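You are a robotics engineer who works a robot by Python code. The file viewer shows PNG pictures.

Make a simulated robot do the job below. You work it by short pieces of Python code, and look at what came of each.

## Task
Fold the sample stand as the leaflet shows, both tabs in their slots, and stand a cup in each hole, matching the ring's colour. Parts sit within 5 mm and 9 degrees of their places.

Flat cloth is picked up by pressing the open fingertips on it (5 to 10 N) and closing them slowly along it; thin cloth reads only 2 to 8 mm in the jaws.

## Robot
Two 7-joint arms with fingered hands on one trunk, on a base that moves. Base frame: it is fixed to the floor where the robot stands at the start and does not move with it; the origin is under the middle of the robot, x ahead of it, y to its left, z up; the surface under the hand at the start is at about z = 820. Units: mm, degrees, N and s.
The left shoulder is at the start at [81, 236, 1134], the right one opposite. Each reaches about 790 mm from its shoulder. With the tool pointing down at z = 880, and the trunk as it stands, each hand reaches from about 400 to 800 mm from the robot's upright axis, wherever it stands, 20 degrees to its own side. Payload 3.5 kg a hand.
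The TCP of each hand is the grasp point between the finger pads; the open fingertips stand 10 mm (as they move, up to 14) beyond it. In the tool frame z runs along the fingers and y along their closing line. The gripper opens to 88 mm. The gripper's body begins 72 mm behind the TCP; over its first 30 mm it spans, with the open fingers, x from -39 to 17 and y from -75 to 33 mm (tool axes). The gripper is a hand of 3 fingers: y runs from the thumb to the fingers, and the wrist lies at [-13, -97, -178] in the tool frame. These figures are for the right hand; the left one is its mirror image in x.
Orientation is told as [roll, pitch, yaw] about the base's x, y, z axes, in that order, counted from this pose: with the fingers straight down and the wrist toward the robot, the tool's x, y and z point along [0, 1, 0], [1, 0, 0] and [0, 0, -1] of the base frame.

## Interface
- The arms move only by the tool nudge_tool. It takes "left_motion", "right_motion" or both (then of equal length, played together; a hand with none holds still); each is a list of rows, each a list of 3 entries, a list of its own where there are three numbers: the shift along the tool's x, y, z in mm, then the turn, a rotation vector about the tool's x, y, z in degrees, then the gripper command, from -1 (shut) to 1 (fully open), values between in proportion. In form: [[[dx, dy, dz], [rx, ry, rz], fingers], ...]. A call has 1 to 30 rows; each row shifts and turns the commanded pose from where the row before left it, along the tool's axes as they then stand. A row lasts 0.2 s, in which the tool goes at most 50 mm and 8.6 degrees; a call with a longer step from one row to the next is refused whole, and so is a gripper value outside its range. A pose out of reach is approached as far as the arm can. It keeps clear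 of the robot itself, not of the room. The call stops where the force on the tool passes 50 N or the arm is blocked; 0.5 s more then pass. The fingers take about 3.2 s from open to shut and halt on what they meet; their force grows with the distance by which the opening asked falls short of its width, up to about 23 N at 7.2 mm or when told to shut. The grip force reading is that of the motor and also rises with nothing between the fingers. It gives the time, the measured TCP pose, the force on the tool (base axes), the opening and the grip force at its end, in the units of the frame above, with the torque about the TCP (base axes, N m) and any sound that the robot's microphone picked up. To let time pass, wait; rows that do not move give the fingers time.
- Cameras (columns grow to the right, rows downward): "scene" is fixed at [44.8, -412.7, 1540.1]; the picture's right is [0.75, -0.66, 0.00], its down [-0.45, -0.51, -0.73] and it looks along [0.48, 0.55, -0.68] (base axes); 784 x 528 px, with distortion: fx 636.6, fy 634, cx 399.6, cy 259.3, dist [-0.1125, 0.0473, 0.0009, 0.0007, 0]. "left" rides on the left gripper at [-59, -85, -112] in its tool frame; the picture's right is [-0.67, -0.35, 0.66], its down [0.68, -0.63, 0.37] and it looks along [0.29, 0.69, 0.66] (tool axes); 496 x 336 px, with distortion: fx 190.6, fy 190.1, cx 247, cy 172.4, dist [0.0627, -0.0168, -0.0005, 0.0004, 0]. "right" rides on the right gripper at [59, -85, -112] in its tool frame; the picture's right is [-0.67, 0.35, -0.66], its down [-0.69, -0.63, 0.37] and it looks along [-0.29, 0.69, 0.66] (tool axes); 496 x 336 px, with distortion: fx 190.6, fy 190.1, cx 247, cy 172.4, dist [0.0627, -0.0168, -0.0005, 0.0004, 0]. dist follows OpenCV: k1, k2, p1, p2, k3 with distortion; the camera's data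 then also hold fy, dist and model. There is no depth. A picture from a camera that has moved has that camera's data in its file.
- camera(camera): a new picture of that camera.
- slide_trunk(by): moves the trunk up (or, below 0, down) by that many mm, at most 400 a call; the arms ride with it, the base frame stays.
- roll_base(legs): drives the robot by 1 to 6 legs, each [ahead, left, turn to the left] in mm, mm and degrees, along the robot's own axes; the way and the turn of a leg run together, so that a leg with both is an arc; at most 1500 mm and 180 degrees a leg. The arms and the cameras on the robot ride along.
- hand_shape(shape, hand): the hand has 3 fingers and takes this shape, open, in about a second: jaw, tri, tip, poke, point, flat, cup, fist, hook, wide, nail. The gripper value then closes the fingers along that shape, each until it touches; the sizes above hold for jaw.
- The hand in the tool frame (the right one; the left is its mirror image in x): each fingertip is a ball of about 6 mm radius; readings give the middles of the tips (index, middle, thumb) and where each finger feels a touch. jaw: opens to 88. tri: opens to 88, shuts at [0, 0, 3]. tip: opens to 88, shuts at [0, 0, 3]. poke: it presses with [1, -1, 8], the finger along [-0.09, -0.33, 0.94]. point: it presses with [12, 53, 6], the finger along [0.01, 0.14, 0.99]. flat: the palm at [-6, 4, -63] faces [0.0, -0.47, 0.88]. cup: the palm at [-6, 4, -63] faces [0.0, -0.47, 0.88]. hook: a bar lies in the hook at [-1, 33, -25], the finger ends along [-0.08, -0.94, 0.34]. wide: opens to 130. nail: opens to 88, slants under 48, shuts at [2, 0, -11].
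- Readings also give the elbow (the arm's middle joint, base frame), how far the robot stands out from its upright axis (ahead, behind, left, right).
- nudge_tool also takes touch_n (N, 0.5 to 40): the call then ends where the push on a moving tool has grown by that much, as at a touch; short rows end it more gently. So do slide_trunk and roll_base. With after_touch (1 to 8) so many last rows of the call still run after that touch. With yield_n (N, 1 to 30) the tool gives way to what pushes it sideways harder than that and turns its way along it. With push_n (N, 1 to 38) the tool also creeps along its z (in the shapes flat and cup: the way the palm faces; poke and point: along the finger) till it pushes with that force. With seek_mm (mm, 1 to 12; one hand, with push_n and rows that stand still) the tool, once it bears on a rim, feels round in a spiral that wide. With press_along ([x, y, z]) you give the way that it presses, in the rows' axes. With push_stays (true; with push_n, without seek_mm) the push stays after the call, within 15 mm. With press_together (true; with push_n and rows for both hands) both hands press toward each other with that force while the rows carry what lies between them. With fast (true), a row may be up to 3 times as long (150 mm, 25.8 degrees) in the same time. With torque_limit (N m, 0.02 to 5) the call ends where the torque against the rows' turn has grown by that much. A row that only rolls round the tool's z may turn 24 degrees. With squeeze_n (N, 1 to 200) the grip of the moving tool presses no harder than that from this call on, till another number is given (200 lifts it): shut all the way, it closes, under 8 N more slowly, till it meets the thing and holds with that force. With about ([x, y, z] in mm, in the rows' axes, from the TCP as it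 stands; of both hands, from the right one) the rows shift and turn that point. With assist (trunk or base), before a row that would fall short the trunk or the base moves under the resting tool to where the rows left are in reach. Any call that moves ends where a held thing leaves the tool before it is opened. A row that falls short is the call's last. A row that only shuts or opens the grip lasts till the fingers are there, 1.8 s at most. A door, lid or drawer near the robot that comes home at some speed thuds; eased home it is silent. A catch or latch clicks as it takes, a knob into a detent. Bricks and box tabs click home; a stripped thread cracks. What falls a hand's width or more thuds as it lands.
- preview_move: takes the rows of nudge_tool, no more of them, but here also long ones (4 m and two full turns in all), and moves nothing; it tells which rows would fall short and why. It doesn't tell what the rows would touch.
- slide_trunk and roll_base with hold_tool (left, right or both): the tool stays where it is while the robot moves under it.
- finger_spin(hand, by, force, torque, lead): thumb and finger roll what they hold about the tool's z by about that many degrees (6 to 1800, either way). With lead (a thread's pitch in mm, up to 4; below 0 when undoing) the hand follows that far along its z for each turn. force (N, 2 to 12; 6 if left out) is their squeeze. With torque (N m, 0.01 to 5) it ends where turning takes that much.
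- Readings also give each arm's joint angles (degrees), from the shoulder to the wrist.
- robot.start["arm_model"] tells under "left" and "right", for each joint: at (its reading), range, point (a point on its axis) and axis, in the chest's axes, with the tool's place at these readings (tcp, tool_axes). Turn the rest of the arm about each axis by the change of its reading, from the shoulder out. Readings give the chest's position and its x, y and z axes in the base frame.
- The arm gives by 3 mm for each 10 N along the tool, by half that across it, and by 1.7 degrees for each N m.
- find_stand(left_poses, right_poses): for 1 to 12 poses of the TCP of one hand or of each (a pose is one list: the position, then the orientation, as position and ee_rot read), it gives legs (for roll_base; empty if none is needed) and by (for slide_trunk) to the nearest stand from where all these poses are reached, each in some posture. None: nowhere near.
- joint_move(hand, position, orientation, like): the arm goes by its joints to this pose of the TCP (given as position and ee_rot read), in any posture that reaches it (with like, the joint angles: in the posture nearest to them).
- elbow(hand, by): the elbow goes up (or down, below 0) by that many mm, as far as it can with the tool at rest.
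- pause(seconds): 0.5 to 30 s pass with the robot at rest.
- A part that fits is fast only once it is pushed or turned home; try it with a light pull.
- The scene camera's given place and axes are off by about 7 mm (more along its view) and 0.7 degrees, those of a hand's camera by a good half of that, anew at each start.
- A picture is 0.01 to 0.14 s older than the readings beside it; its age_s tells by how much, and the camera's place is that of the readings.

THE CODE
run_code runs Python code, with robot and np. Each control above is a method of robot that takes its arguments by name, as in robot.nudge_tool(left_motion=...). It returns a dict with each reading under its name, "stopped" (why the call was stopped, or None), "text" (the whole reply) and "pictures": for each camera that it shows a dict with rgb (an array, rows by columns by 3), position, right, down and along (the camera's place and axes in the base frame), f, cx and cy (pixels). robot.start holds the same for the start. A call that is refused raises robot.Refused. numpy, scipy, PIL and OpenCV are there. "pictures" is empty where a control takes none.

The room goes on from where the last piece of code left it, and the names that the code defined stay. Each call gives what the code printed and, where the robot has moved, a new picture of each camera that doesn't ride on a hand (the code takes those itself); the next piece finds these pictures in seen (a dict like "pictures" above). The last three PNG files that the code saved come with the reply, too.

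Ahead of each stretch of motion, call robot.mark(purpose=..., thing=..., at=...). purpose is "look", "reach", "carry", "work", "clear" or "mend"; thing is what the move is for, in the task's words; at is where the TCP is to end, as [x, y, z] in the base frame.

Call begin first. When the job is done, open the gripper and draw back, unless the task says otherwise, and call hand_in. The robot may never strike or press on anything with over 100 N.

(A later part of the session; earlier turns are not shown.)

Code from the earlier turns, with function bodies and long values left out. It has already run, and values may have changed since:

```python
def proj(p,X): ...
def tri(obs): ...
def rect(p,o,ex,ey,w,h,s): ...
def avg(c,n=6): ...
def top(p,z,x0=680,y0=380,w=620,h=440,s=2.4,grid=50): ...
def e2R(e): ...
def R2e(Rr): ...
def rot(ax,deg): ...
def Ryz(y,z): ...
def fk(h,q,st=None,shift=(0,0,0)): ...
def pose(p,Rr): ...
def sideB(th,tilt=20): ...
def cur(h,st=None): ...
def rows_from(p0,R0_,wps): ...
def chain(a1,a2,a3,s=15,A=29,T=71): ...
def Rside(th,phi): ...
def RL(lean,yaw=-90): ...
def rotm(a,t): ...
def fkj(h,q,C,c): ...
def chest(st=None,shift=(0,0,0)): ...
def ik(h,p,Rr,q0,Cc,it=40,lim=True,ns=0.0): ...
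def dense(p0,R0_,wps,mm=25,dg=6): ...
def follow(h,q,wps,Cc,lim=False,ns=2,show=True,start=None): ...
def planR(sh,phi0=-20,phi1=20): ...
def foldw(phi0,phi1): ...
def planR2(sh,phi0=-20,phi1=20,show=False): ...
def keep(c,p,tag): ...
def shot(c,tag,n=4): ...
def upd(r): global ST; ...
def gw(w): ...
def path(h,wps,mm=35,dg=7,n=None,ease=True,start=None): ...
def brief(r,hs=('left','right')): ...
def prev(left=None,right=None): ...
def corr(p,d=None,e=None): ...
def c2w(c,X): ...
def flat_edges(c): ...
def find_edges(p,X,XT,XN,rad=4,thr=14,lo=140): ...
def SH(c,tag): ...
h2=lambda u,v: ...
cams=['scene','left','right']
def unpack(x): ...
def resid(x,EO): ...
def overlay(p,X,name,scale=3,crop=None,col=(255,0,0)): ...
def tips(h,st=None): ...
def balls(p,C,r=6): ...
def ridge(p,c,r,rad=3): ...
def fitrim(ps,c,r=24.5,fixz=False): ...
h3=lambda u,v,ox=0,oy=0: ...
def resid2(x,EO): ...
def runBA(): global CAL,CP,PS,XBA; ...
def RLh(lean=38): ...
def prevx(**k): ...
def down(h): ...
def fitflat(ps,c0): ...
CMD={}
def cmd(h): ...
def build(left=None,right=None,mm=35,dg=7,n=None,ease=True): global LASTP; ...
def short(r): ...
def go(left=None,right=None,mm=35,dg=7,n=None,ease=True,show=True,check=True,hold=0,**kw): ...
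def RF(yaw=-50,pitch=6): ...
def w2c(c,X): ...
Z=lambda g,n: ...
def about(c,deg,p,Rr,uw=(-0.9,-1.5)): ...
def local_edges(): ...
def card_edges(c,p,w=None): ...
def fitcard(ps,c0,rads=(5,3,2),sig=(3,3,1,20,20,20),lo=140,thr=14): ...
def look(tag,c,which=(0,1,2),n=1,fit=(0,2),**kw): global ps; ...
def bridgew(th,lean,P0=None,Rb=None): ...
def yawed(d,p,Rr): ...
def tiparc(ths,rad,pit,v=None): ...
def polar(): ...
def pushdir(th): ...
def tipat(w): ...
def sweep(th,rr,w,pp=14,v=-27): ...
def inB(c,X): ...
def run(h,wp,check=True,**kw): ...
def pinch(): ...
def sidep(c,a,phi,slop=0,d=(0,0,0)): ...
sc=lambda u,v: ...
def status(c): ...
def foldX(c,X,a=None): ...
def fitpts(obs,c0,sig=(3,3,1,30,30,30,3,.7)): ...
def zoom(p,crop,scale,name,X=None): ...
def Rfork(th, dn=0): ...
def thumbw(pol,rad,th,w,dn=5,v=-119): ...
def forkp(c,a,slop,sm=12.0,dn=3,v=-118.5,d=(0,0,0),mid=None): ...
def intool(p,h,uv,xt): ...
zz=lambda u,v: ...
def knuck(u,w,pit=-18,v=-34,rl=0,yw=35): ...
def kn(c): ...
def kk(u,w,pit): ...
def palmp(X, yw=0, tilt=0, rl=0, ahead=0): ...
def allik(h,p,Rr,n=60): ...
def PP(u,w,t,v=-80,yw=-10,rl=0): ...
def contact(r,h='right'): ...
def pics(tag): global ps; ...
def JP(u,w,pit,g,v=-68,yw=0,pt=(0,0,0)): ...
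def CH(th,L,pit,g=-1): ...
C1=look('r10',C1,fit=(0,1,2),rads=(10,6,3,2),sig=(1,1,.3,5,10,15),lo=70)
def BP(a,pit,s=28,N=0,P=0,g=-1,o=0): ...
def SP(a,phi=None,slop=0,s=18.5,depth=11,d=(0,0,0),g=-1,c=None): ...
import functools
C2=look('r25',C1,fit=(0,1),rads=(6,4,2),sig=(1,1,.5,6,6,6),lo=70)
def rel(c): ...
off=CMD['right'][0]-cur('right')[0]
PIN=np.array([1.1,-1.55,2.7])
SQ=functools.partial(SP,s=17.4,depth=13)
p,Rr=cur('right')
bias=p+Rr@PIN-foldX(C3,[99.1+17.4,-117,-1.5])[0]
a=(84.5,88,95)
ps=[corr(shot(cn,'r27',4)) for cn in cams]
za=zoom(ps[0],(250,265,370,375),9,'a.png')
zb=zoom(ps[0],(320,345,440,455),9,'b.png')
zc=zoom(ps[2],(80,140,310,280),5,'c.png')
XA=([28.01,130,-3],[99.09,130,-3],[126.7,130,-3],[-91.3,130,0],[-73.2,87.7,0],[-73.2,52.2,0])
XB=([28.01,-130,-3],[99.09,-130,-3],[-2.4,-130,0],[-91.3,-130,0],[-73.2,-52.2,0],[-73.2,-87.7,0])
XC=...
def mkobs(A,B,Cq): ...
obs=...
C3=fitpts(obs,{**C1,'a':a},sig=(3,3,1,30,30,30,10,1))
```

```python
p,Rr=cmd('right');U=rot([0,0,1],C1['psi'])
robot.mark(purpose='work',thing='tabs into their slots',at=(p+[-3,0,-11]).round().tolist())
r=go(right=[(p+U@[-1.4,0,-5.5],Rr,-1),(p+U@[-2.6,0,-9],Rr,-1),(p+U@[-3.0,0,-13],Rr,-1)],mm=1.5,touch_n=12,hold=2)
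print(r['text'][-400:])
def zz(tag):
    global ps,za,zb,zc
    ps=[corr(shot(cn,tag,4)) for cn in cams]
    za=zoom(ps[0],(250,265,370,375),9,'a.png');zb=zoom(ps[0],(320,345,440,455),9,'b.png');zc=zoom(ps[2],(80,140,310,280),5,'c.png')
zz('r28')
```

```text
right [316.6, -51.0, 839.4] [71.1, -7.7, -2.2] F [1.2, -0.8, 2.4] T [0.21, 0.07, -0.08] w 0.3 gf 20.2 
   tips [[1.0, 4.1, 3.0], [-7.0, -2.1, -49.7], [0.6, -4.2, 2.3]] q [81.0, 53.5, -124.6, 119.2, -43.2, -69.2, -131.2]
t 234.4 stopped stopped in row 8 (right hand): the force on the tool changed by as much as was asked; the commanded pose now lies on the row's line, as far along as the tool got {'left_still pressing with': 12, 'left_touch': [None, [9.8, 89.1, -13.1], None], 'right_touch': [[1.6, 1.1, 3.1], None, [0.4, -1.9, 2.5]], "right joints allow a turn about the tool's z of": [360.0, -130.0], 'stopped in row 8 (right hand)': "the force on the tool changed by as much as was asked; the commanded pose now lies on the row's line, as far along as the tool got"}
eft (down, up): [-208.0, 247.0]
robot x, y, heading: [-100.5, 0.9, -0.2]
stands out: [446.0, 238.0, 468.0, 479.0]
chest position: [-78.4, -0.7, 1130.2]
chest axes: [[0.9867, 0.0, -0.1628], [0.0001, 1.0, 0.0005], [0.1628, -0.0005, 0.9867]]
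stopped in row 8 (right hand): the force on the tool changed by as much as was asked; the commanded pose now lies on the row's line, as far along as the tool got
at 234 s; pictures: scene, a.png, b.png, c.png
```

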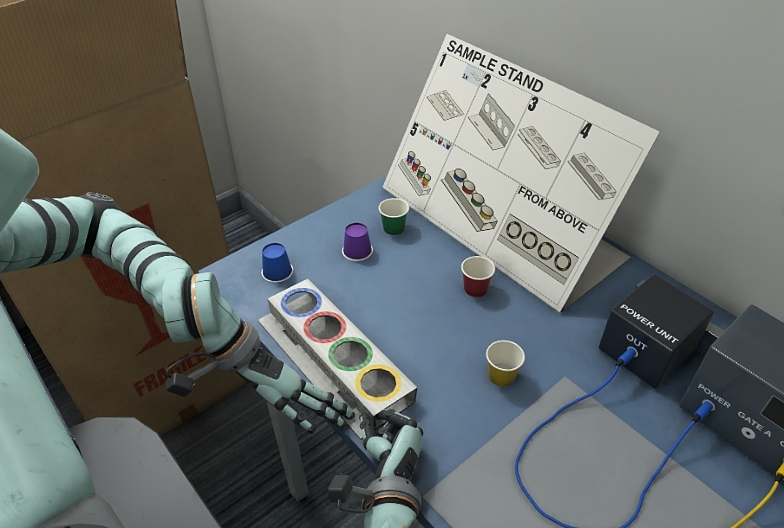

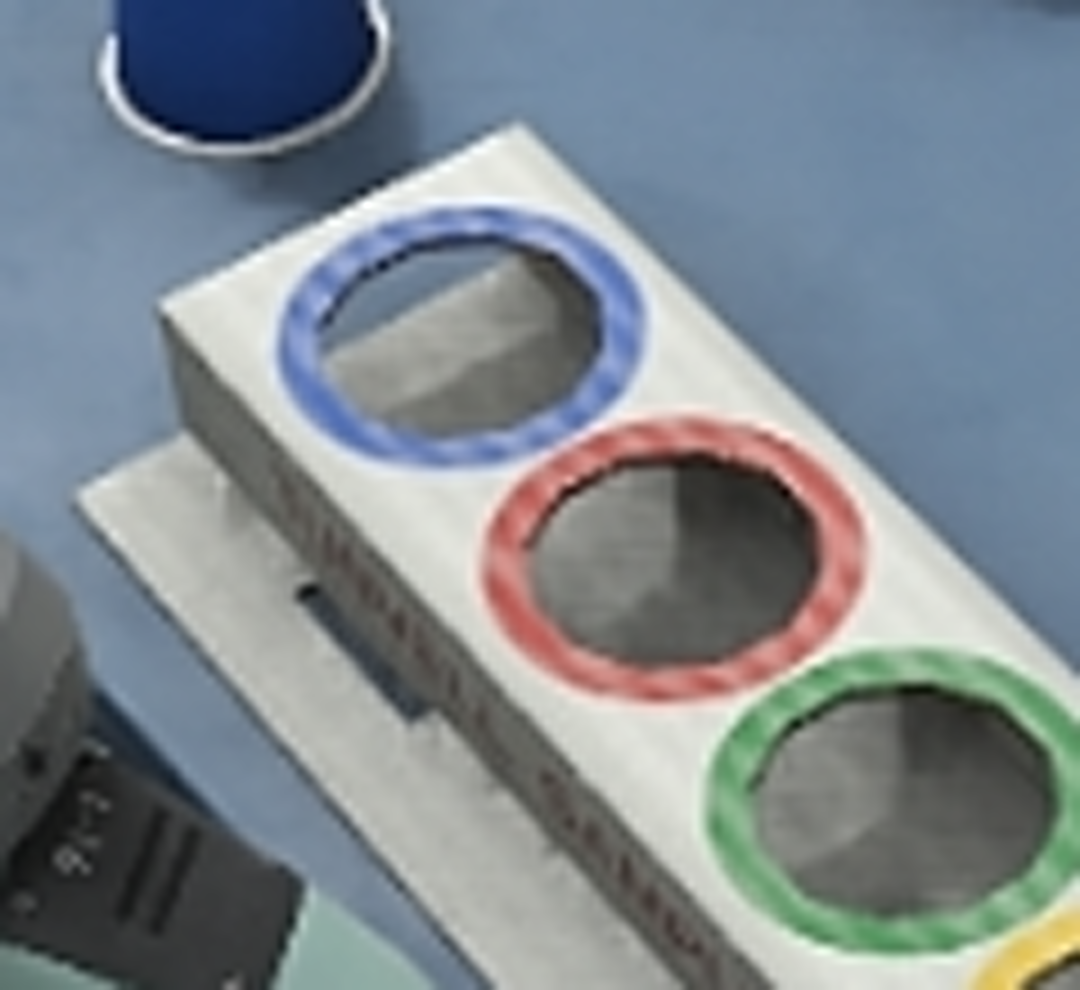

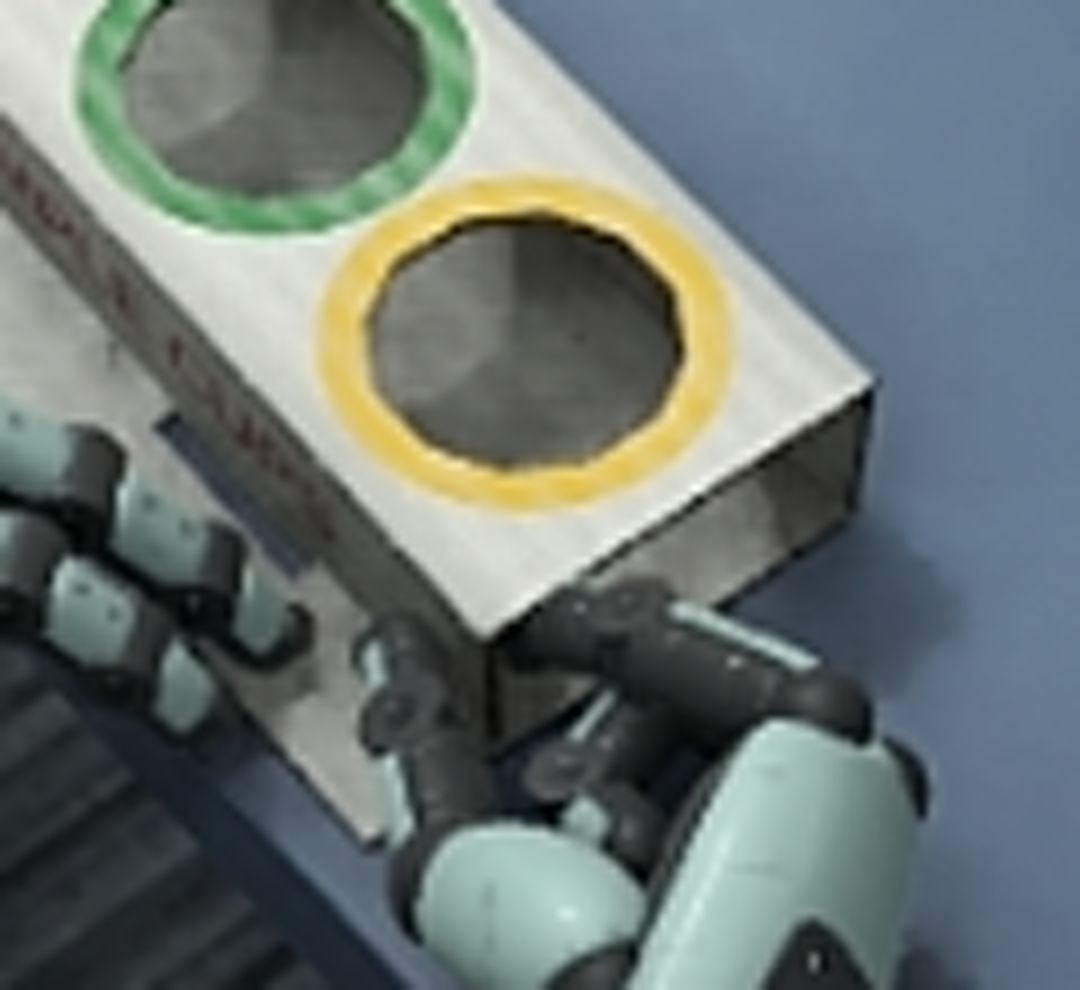

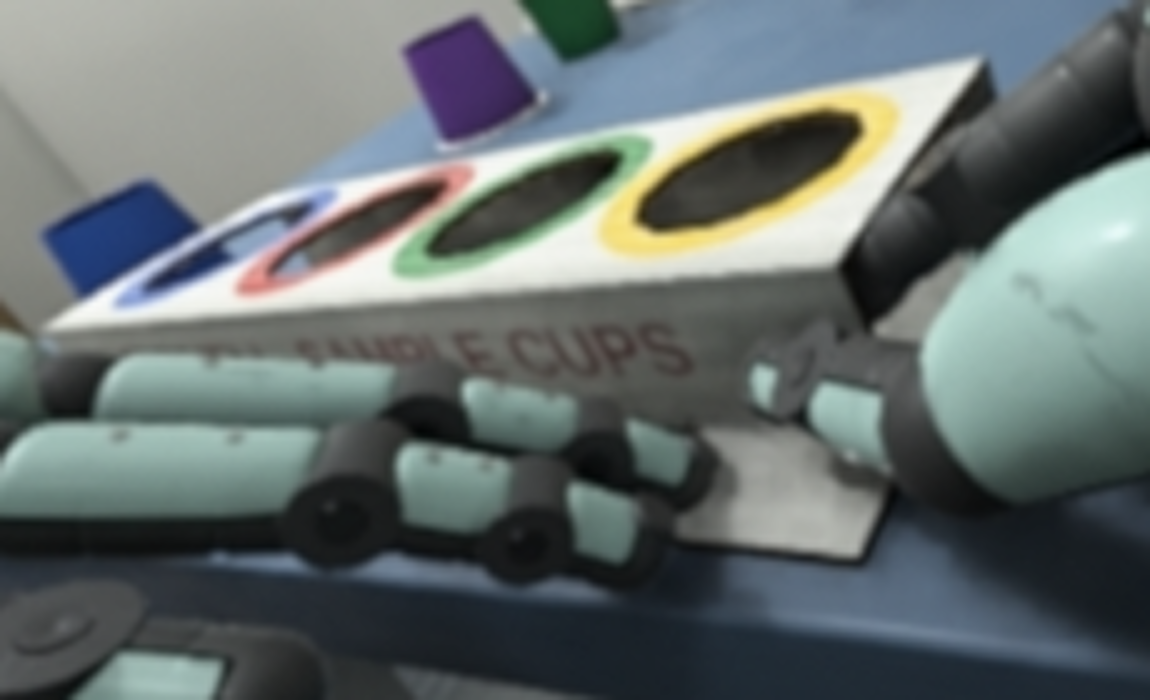

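```python
obs=mkobs([(518,120),(157,307),(180,422),(75,497),(297,595),(413,724)],[(876,381),(485,642),(850,520),(368,844),(155,427),(296,580)],[(835,267),(982,56),(44,330),None,(860,558),None,None,None])
C3=fitpts(obs,{**C1,'a':a},sig=(3,3,1,30,30,30,10,1));status(C3);print(rel(C3))
zoom(ps[0],(272,318,312,358),24,'a.png');zoom(ps[0],(328,382,368,422),24,'b.png')
```

```text
pts [387.1  66.5  -2.   84.3  93.5  94.7   1.3  -0.8] [ 0.   0.3 -0.1  0.1  0.2  0.4 -0.4  0.  -0.1 -0.  -0.1  0.3 -0.2  0.5 -0.2  0.2  0.  -0.8  0.   0.6  0.1  0.1 -0.1  0.4 -0.1 -0.1  0.2 -0.2  0.3 -0.7 -0.7 -1.1]
B-frame tips [[13.4, -116.7, 6.6], [14.1, -117.4, -1.7]] L tip [-81.3 -96.    2.5]
tab end [[-67.8  -0.   -0.9]] thetaB 272.5
[[-67.8  -0.   -0.6]
 [-69.1   0.   30. ]]
at 234 s; pictures: a.png, b.png
```

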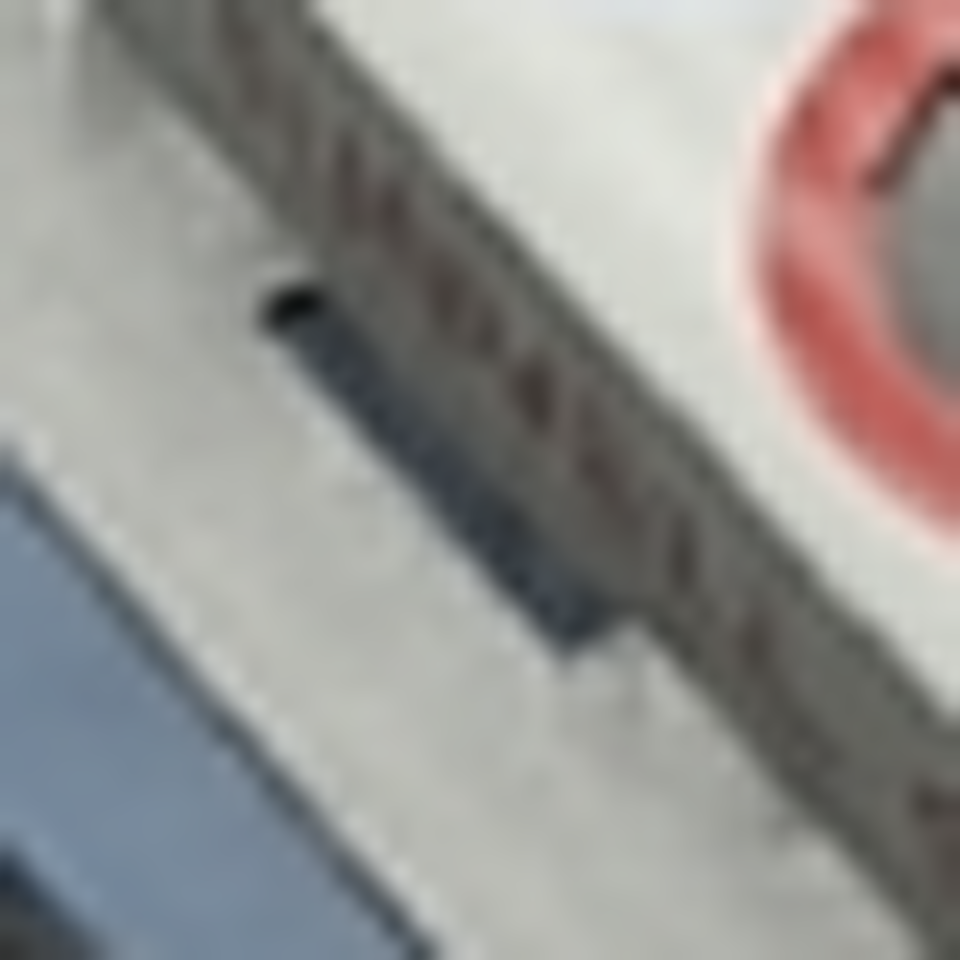

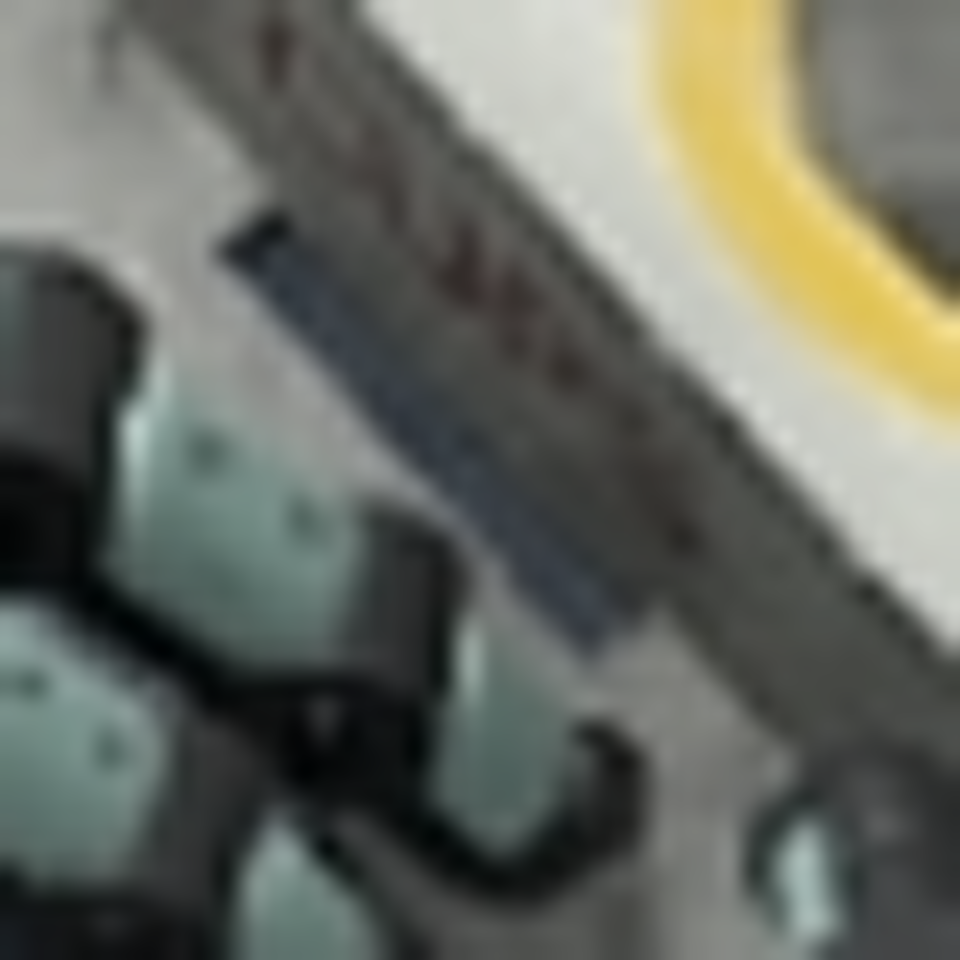

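```python
p,Rr=cur('right');CMD['right']=None
R2=rot(U@[0,1,0],3)@Rr
r=go(right=[(p+U@[-3.4,0,-0.2],R2,-1),(p+U@[-3.8,0,-2.5],R2,-1),(p+U@[-3.8,0,-6],R2,-1)],mm=1.2,hold=2)
print(r['text'][-300:])
zz('r29')
```

```text
right [311.6, -51.3, 835.8] [70.9, -5.0, -2.3] F [3.9, 1.2, 9.1] T [0.15, 0.07, -0.14] w 0.9 gf 20.2 
   tips [[2.1, 4.6, 2.5], [-7.0, -2.1, -49.7], [0.1, -5.0, 1.3]] q [81.2, 53.7, -124.8, 120.0, -42.1, -67.6, -131.0]
t 236.7 stopped None {'left_mean force': [1.32, -1.66, 11.89], 'left_still pressing with': 12, 'left_touch': [None, [9.6, 88.1, -12.7], None], 'right_mean force': [3.56, 0.76, 10.36], 'right_touch': [[1.9, 1.8, 3.0], None, [-0.6, -2.0, 1.7]], "right joints allow a turn about the tool's z of": [360.0, -140.0], 'heard': 'click, click'}
e tool's z of: [360.0, -140.0]
trunk travel left (down, up): [-208.0, 247.0]
robot x, y, heading: [-100.5, 0.9, -0.2]
stands out: [442.0, 238.0, 468.0, 479.0]
chest position: [-78.8, -0.3, 1130.4]
chest axes: [[0.9867, 0.0, -0.1624], [0.0, 1.0, 0.0002], [0.1624, -0.0002, 0.9867]]
heard: click, click
at 237 s; pictures: scene, a.png, b.png, c.png
```

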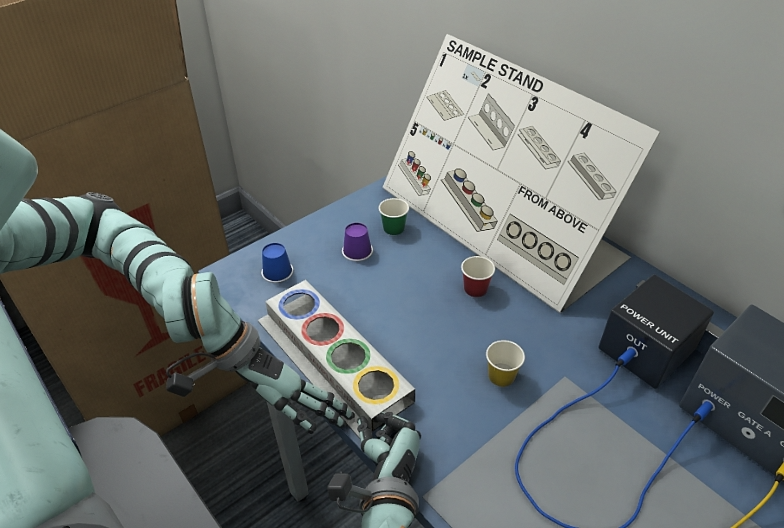

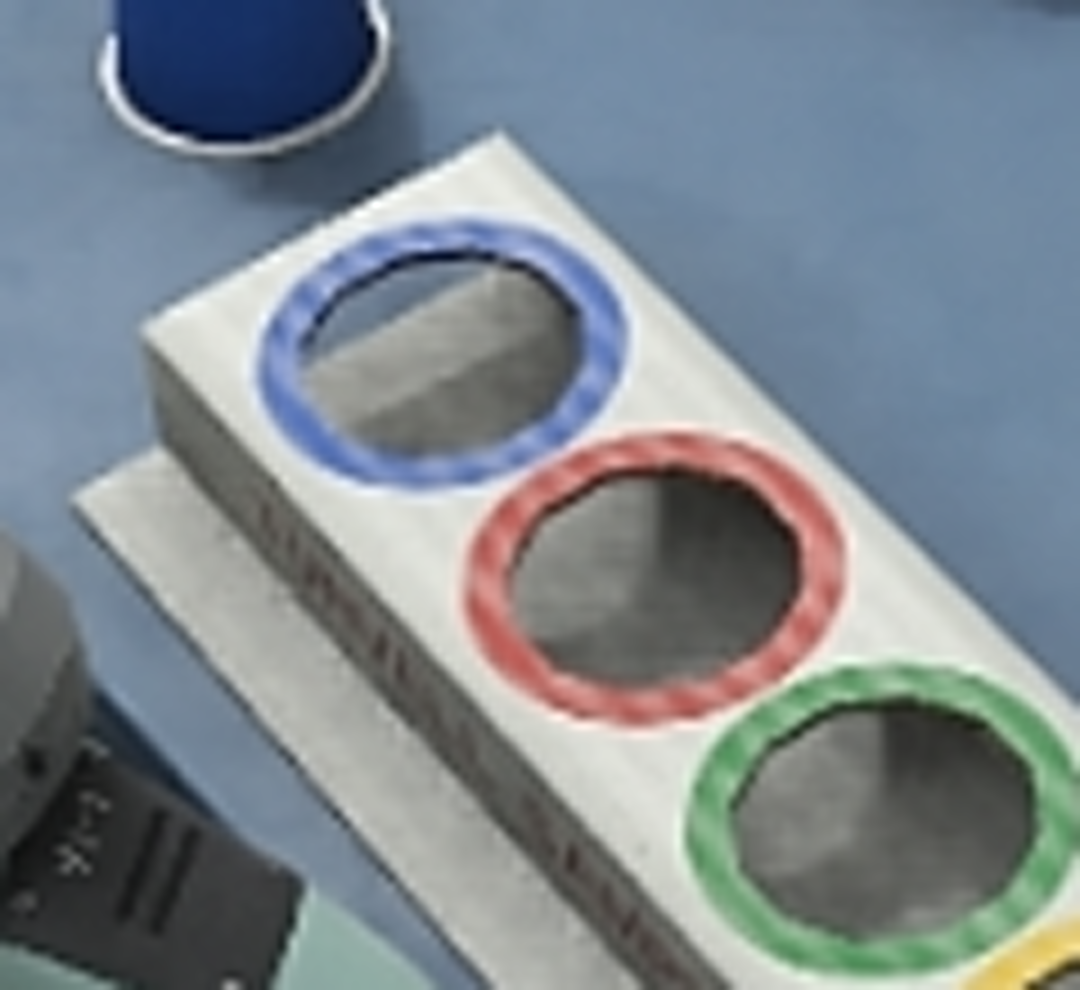

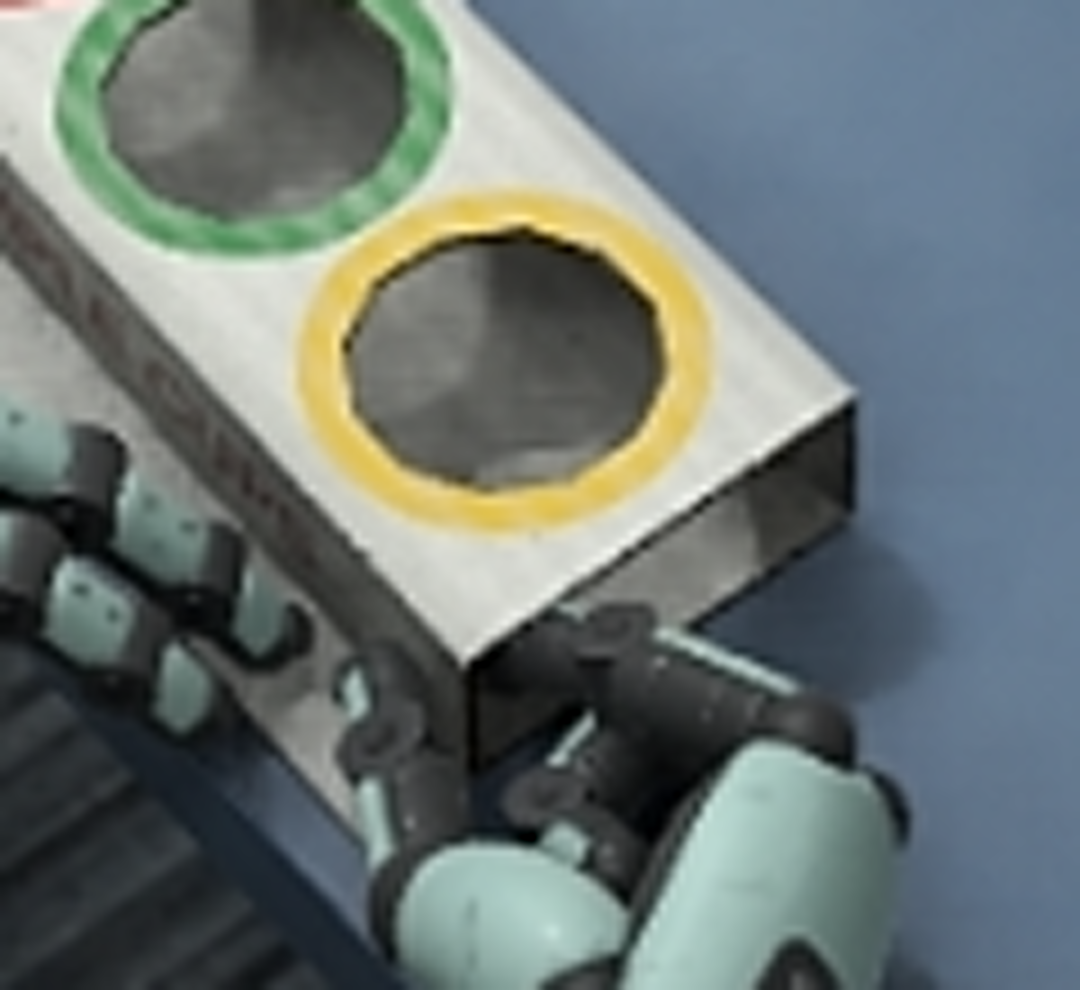

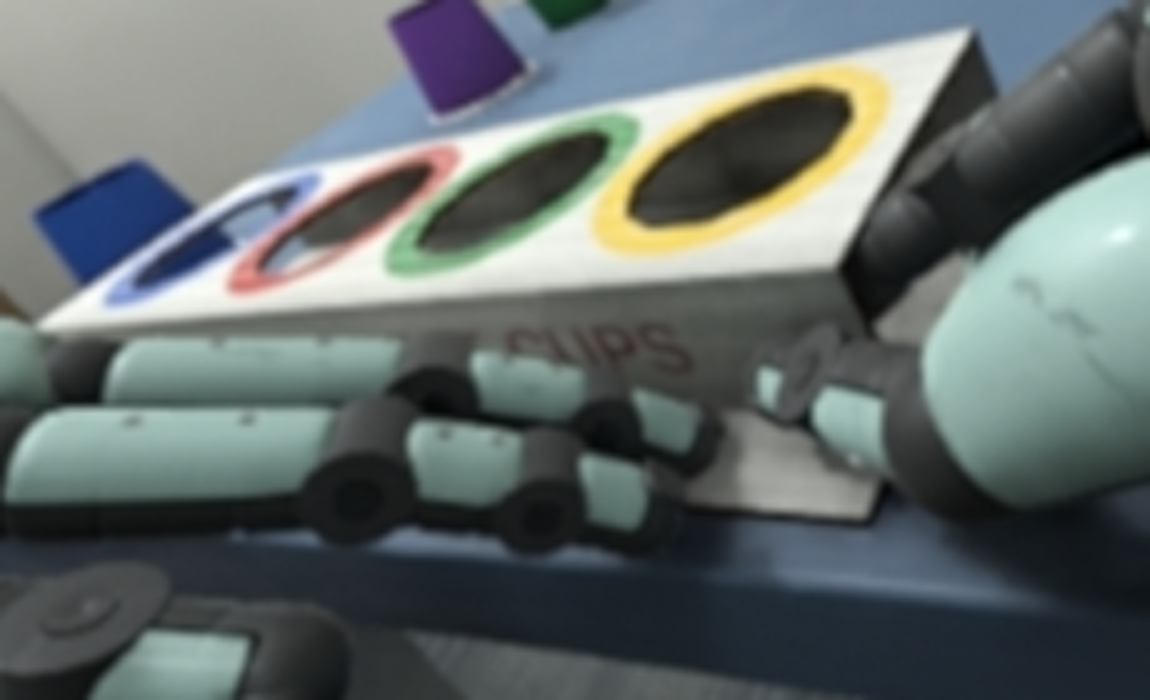

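```python
p,Rr=cmd('right');print(p,cur('right')[0])
robot.mark(purpose='work',thing='light pull on the tabs',at=(p+[1,0,4]).round().tolist())
r=go(right=[(p+U@[0.8,0,4.2],Rr,-1)],mm=1.5,hold=3)
zz('r30')
```

```text
[312.80235141 -50.8663392  833.4       ] [311.6 -51.3 835.8]
right [312.6, -50.1, 836.8] [70.7, -4.5, -1.9] F [0.3, -0.1, 2.2] T [0.14, 0.04, -0.11] w 1.3 gf 19.7 
   tips [[1.7, 3.1, 3.7], [-7.0, -2.1, -49.7], [-1.1, -6.3, 1.3]] q [81.8, 53.9, -125.0, 120.1, -42.2, -66.8, -130.8]
t 238.2 stopped None {'left_mean force': [0.89, -0.89, 11.5], 'left_still pressing with': 12, 'left_touch': [None, [9.1, 89.4, -12.7], None], 'right_mean force': [0.19, 0.59, 2.1], 'right_touch': [[2.4, 1.3, 2.0], None, [-0.9, -1.9, 0.9]], "right joints allow a turn about the tool's z of": [360.0, -140.0]}
at 238 s; pictures: scene, a.png, b.png, c.png
```

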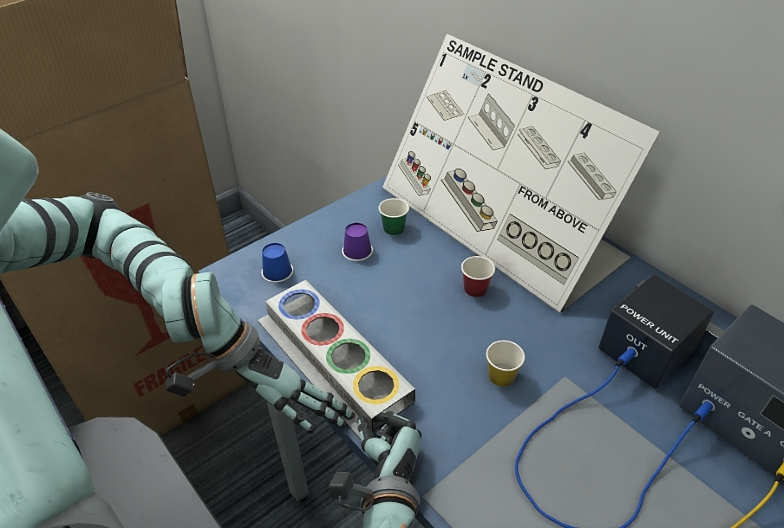

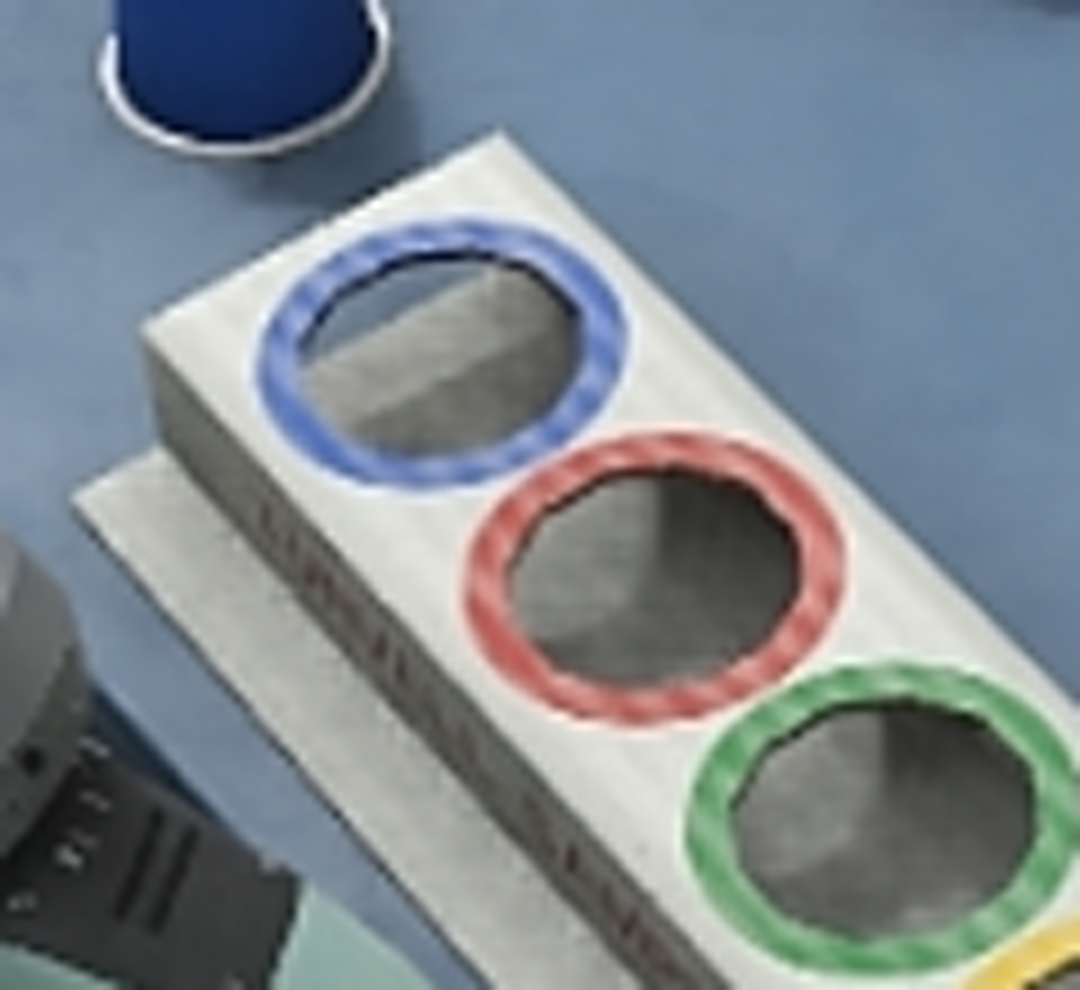

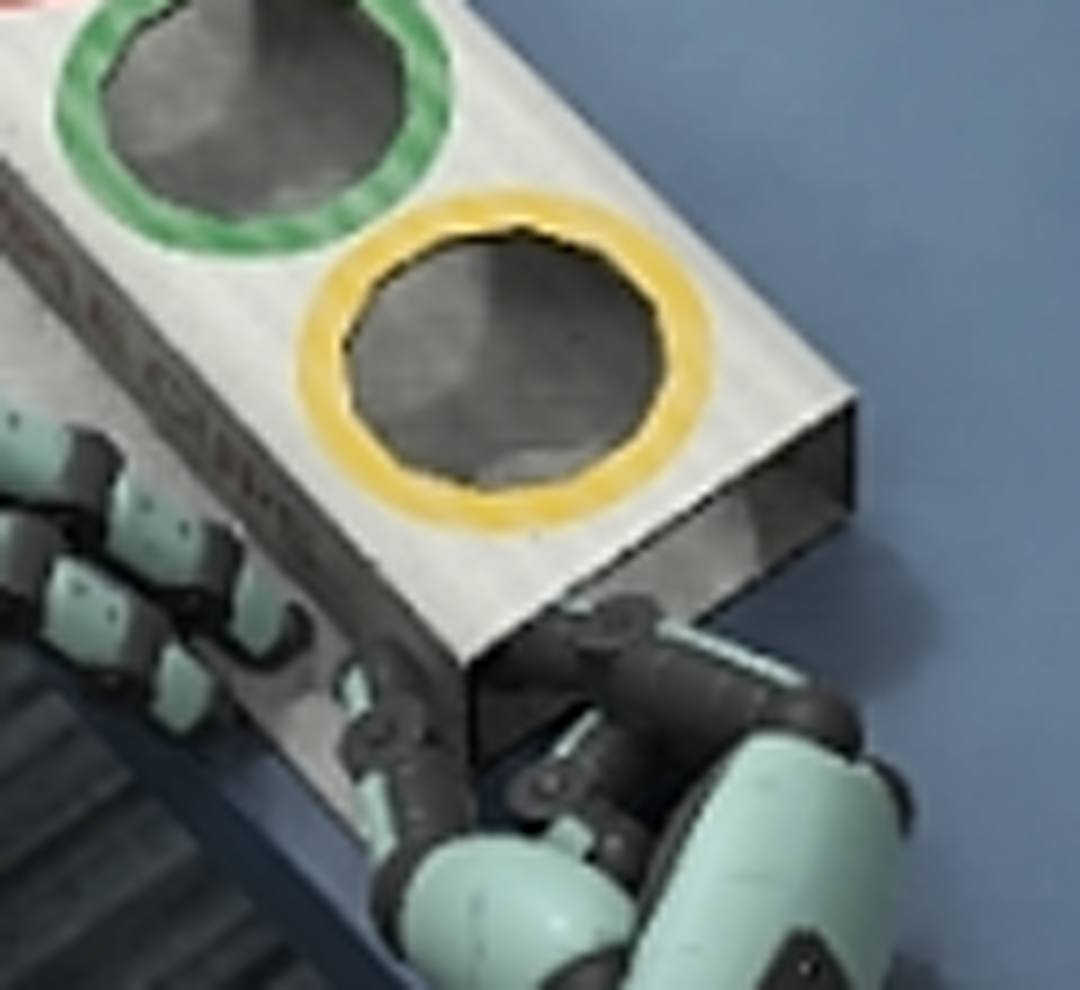

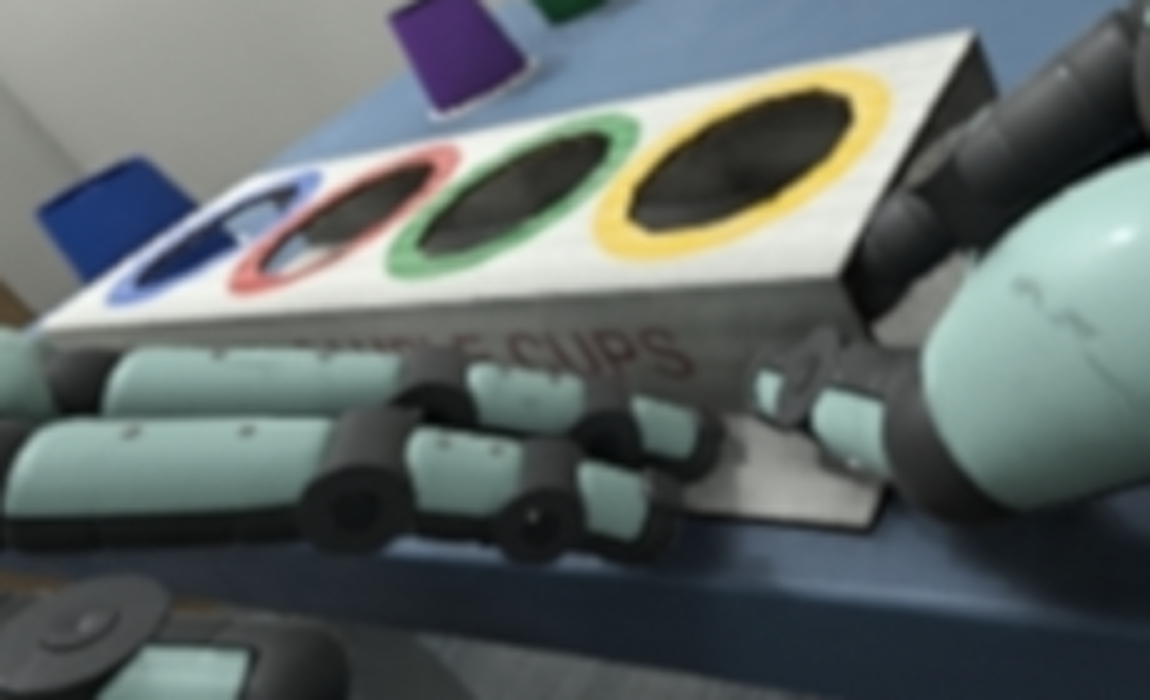

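```python
p,Rr=cmd('right')
r=go(right=[(p+U@[0,0,2.8],Rr,-1)],mm=1.5,hold=3)
zz('r31')
```

```text
right [311.8, -49.2, 838.2] [70.8, -4.4, -1.9] F [-1.0, 0.1, -1.4] T [0.18, 0.08, -0.12] w 1.3 gf 19.9 
   tips [[0.4, 3.1, 3.6], [-7.0, -2.1, -49.7], [-1.1, -6.3, 1.3]] q [82.1, 54.2, -124.9, 120.6, -42.0, -66.7, -131.0]
t 239.3 stopped None {'left_mean force': [-0.06, -0.31, 11.79], 'left_still pressing with': 12, 'left_touch': [None, [9.7, 89.2, -13.6], None], 'right_mean force': [-0.45, 0.38, -1.21], 'right_touch': [[1.5, 1.8, 3.1], None, [-0.6, -1.4, 0.8]], "right joints allow a turn about the tool's z of": [360.0, -140.0]}
at 239 s; pictures: scene, a.png, b.png, c.png
```

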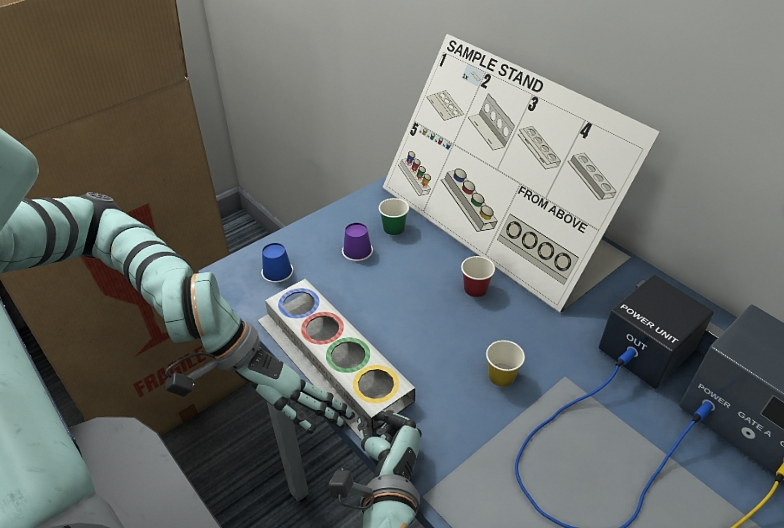

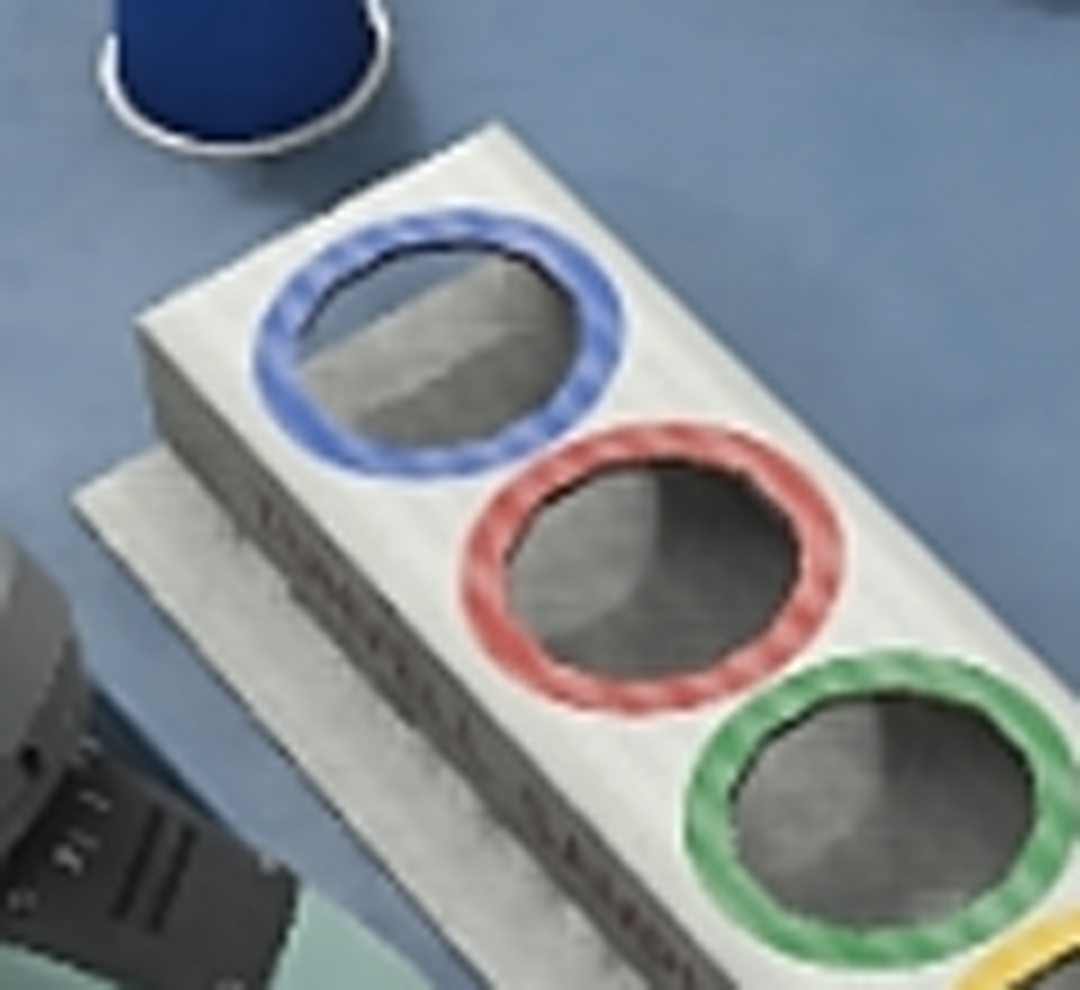

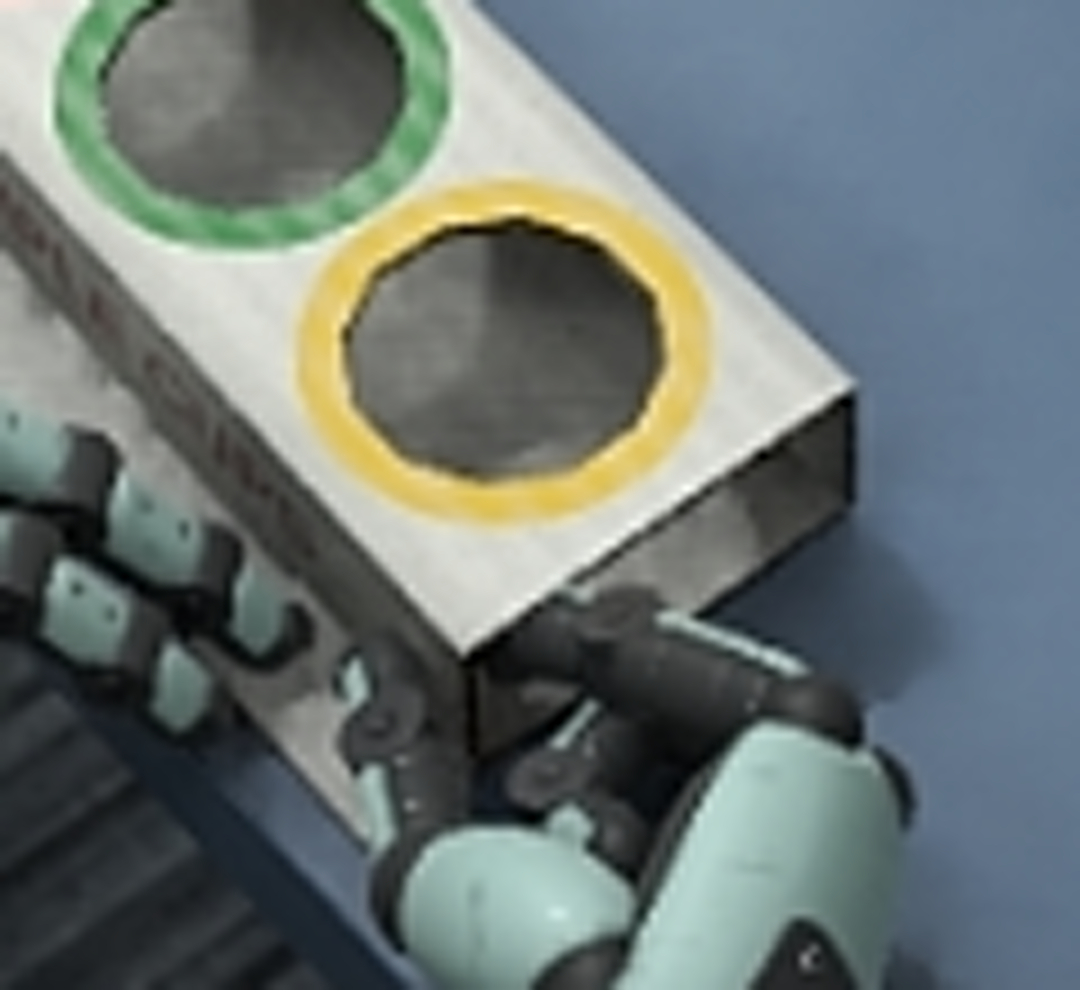

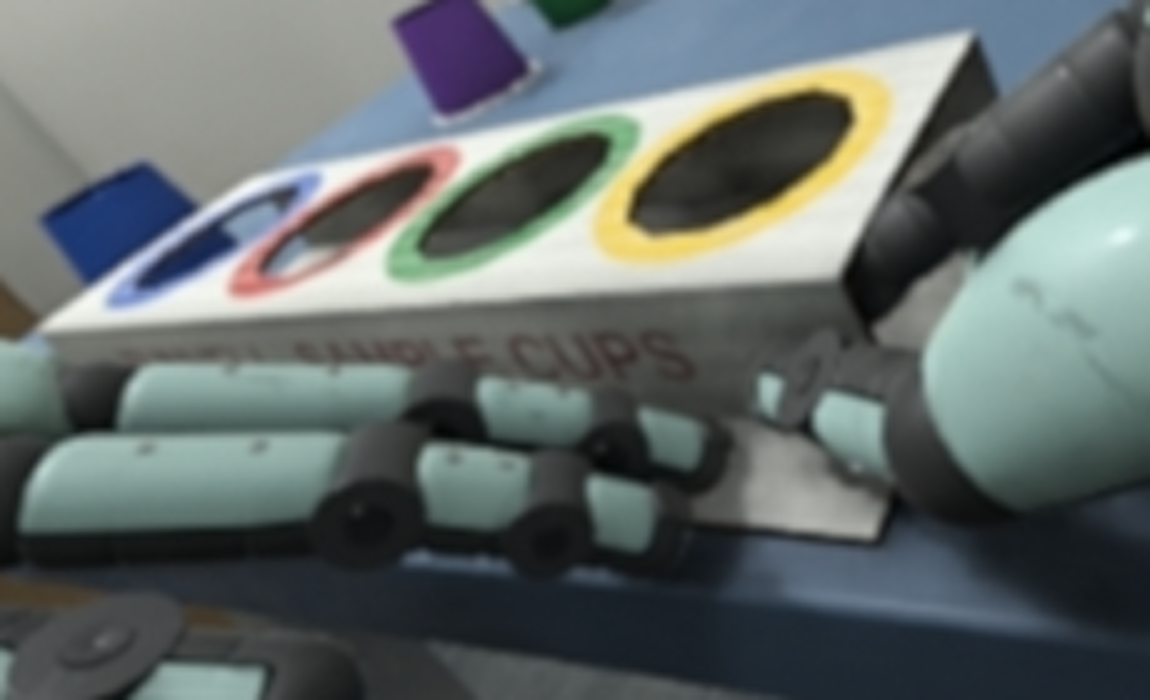

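```python
p,Rr=cmd('right')
robot.mark(purpose='work',thing='press the tabs home',at=(p+[0,0,-6]).round().tolist())
r=go(right=[(p+U@[0,-0.7,-6.5],Rr,-1)],mm=2,hold=2)
print(r.get('heard'))
```

```text
right [312.5, -49.7, 835.5] [70.8, -4.8, -1.9] F [2.2, 0.5, 9.1] T [0.14, 0.01, -0.08] w 0.6 gf 20.2 
   tips [[2.3, 2.8, 3.6], [-7.0, -2.1, -49.7], [0.1, -6.0, 2.4]] q [81.4, 53.8, -124.9, 119.7, -42.7, -66.8, -130.7]
t 240.9 stopped None {'left_mean force': [-0.05, -0.72, 12.36], 'left_still pressing with': 12, 'left_touch': [None, [10.2, 88.7, -12.5], None], 'right_mean force': [2.81, 0.4, 9.52], 'right_touch': [[2.3, 0.2, 3.3], None, [-0.5, -1.9, 1.6]], "right joints allow a turn about the tool's z of": [360.0, -140.0]}
None
at 241 s; pictures: scene
```

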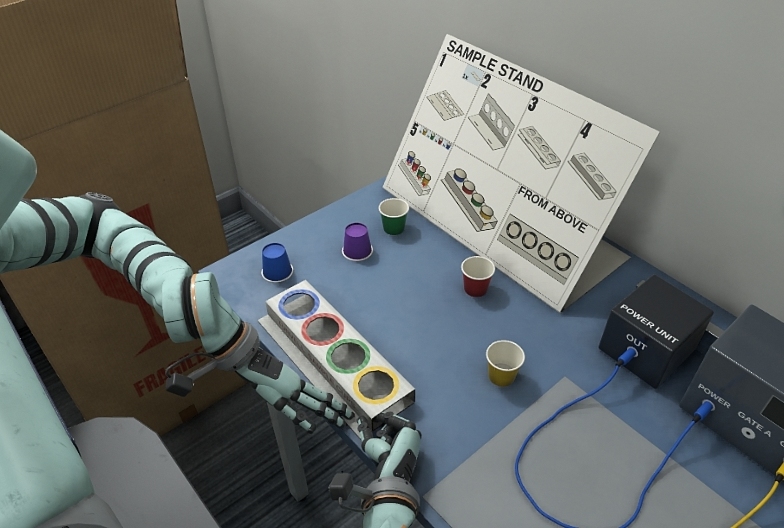

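```python
p,Rr=cmd('right');g=gw(13)
p1=p+U@[0.8,0,2.6];p2=p1+U@[0,-30,4]
robot.mark(purpose='clear',thing='sample stand',at=p2.round().tolist())
r=run('right',[(p1,Rr,-1),(p1,Rr,g),(p1+.15*(p2-p1),Rr,g),(p1+.5*(p2-p1),Rr,g),(p1+.85*(p2-p1),Rr,g),(p2,Rr,g)])
print(r.get('heard'));zz('r32')
```

```text
right [311.1, -80.2, 838.5] [70.5, -4.7, -1.8] F [-0.7, 0.6, 0.7] T [-0.02, -0.02, 0.02] w 13.1 gf 0.1 
   tips [[0.1, 12.5, 2.9], [-8.0, -2.1, -40.2], [0.1, -13.0, 2.9]] q [82.2, 59.1, -127.3, 120.8, -48.6, -65.0, -127.5]
t 243.3 stopped None {'left_still pressing with': 12, 'left_touch': [None, [8.5, 89.3, -13.0], None], "right joints allow a turn about the tool's z of": [360.0, -140.0]}
None
at 243 s; pictures: scene, a.png, b.png, c.png
```

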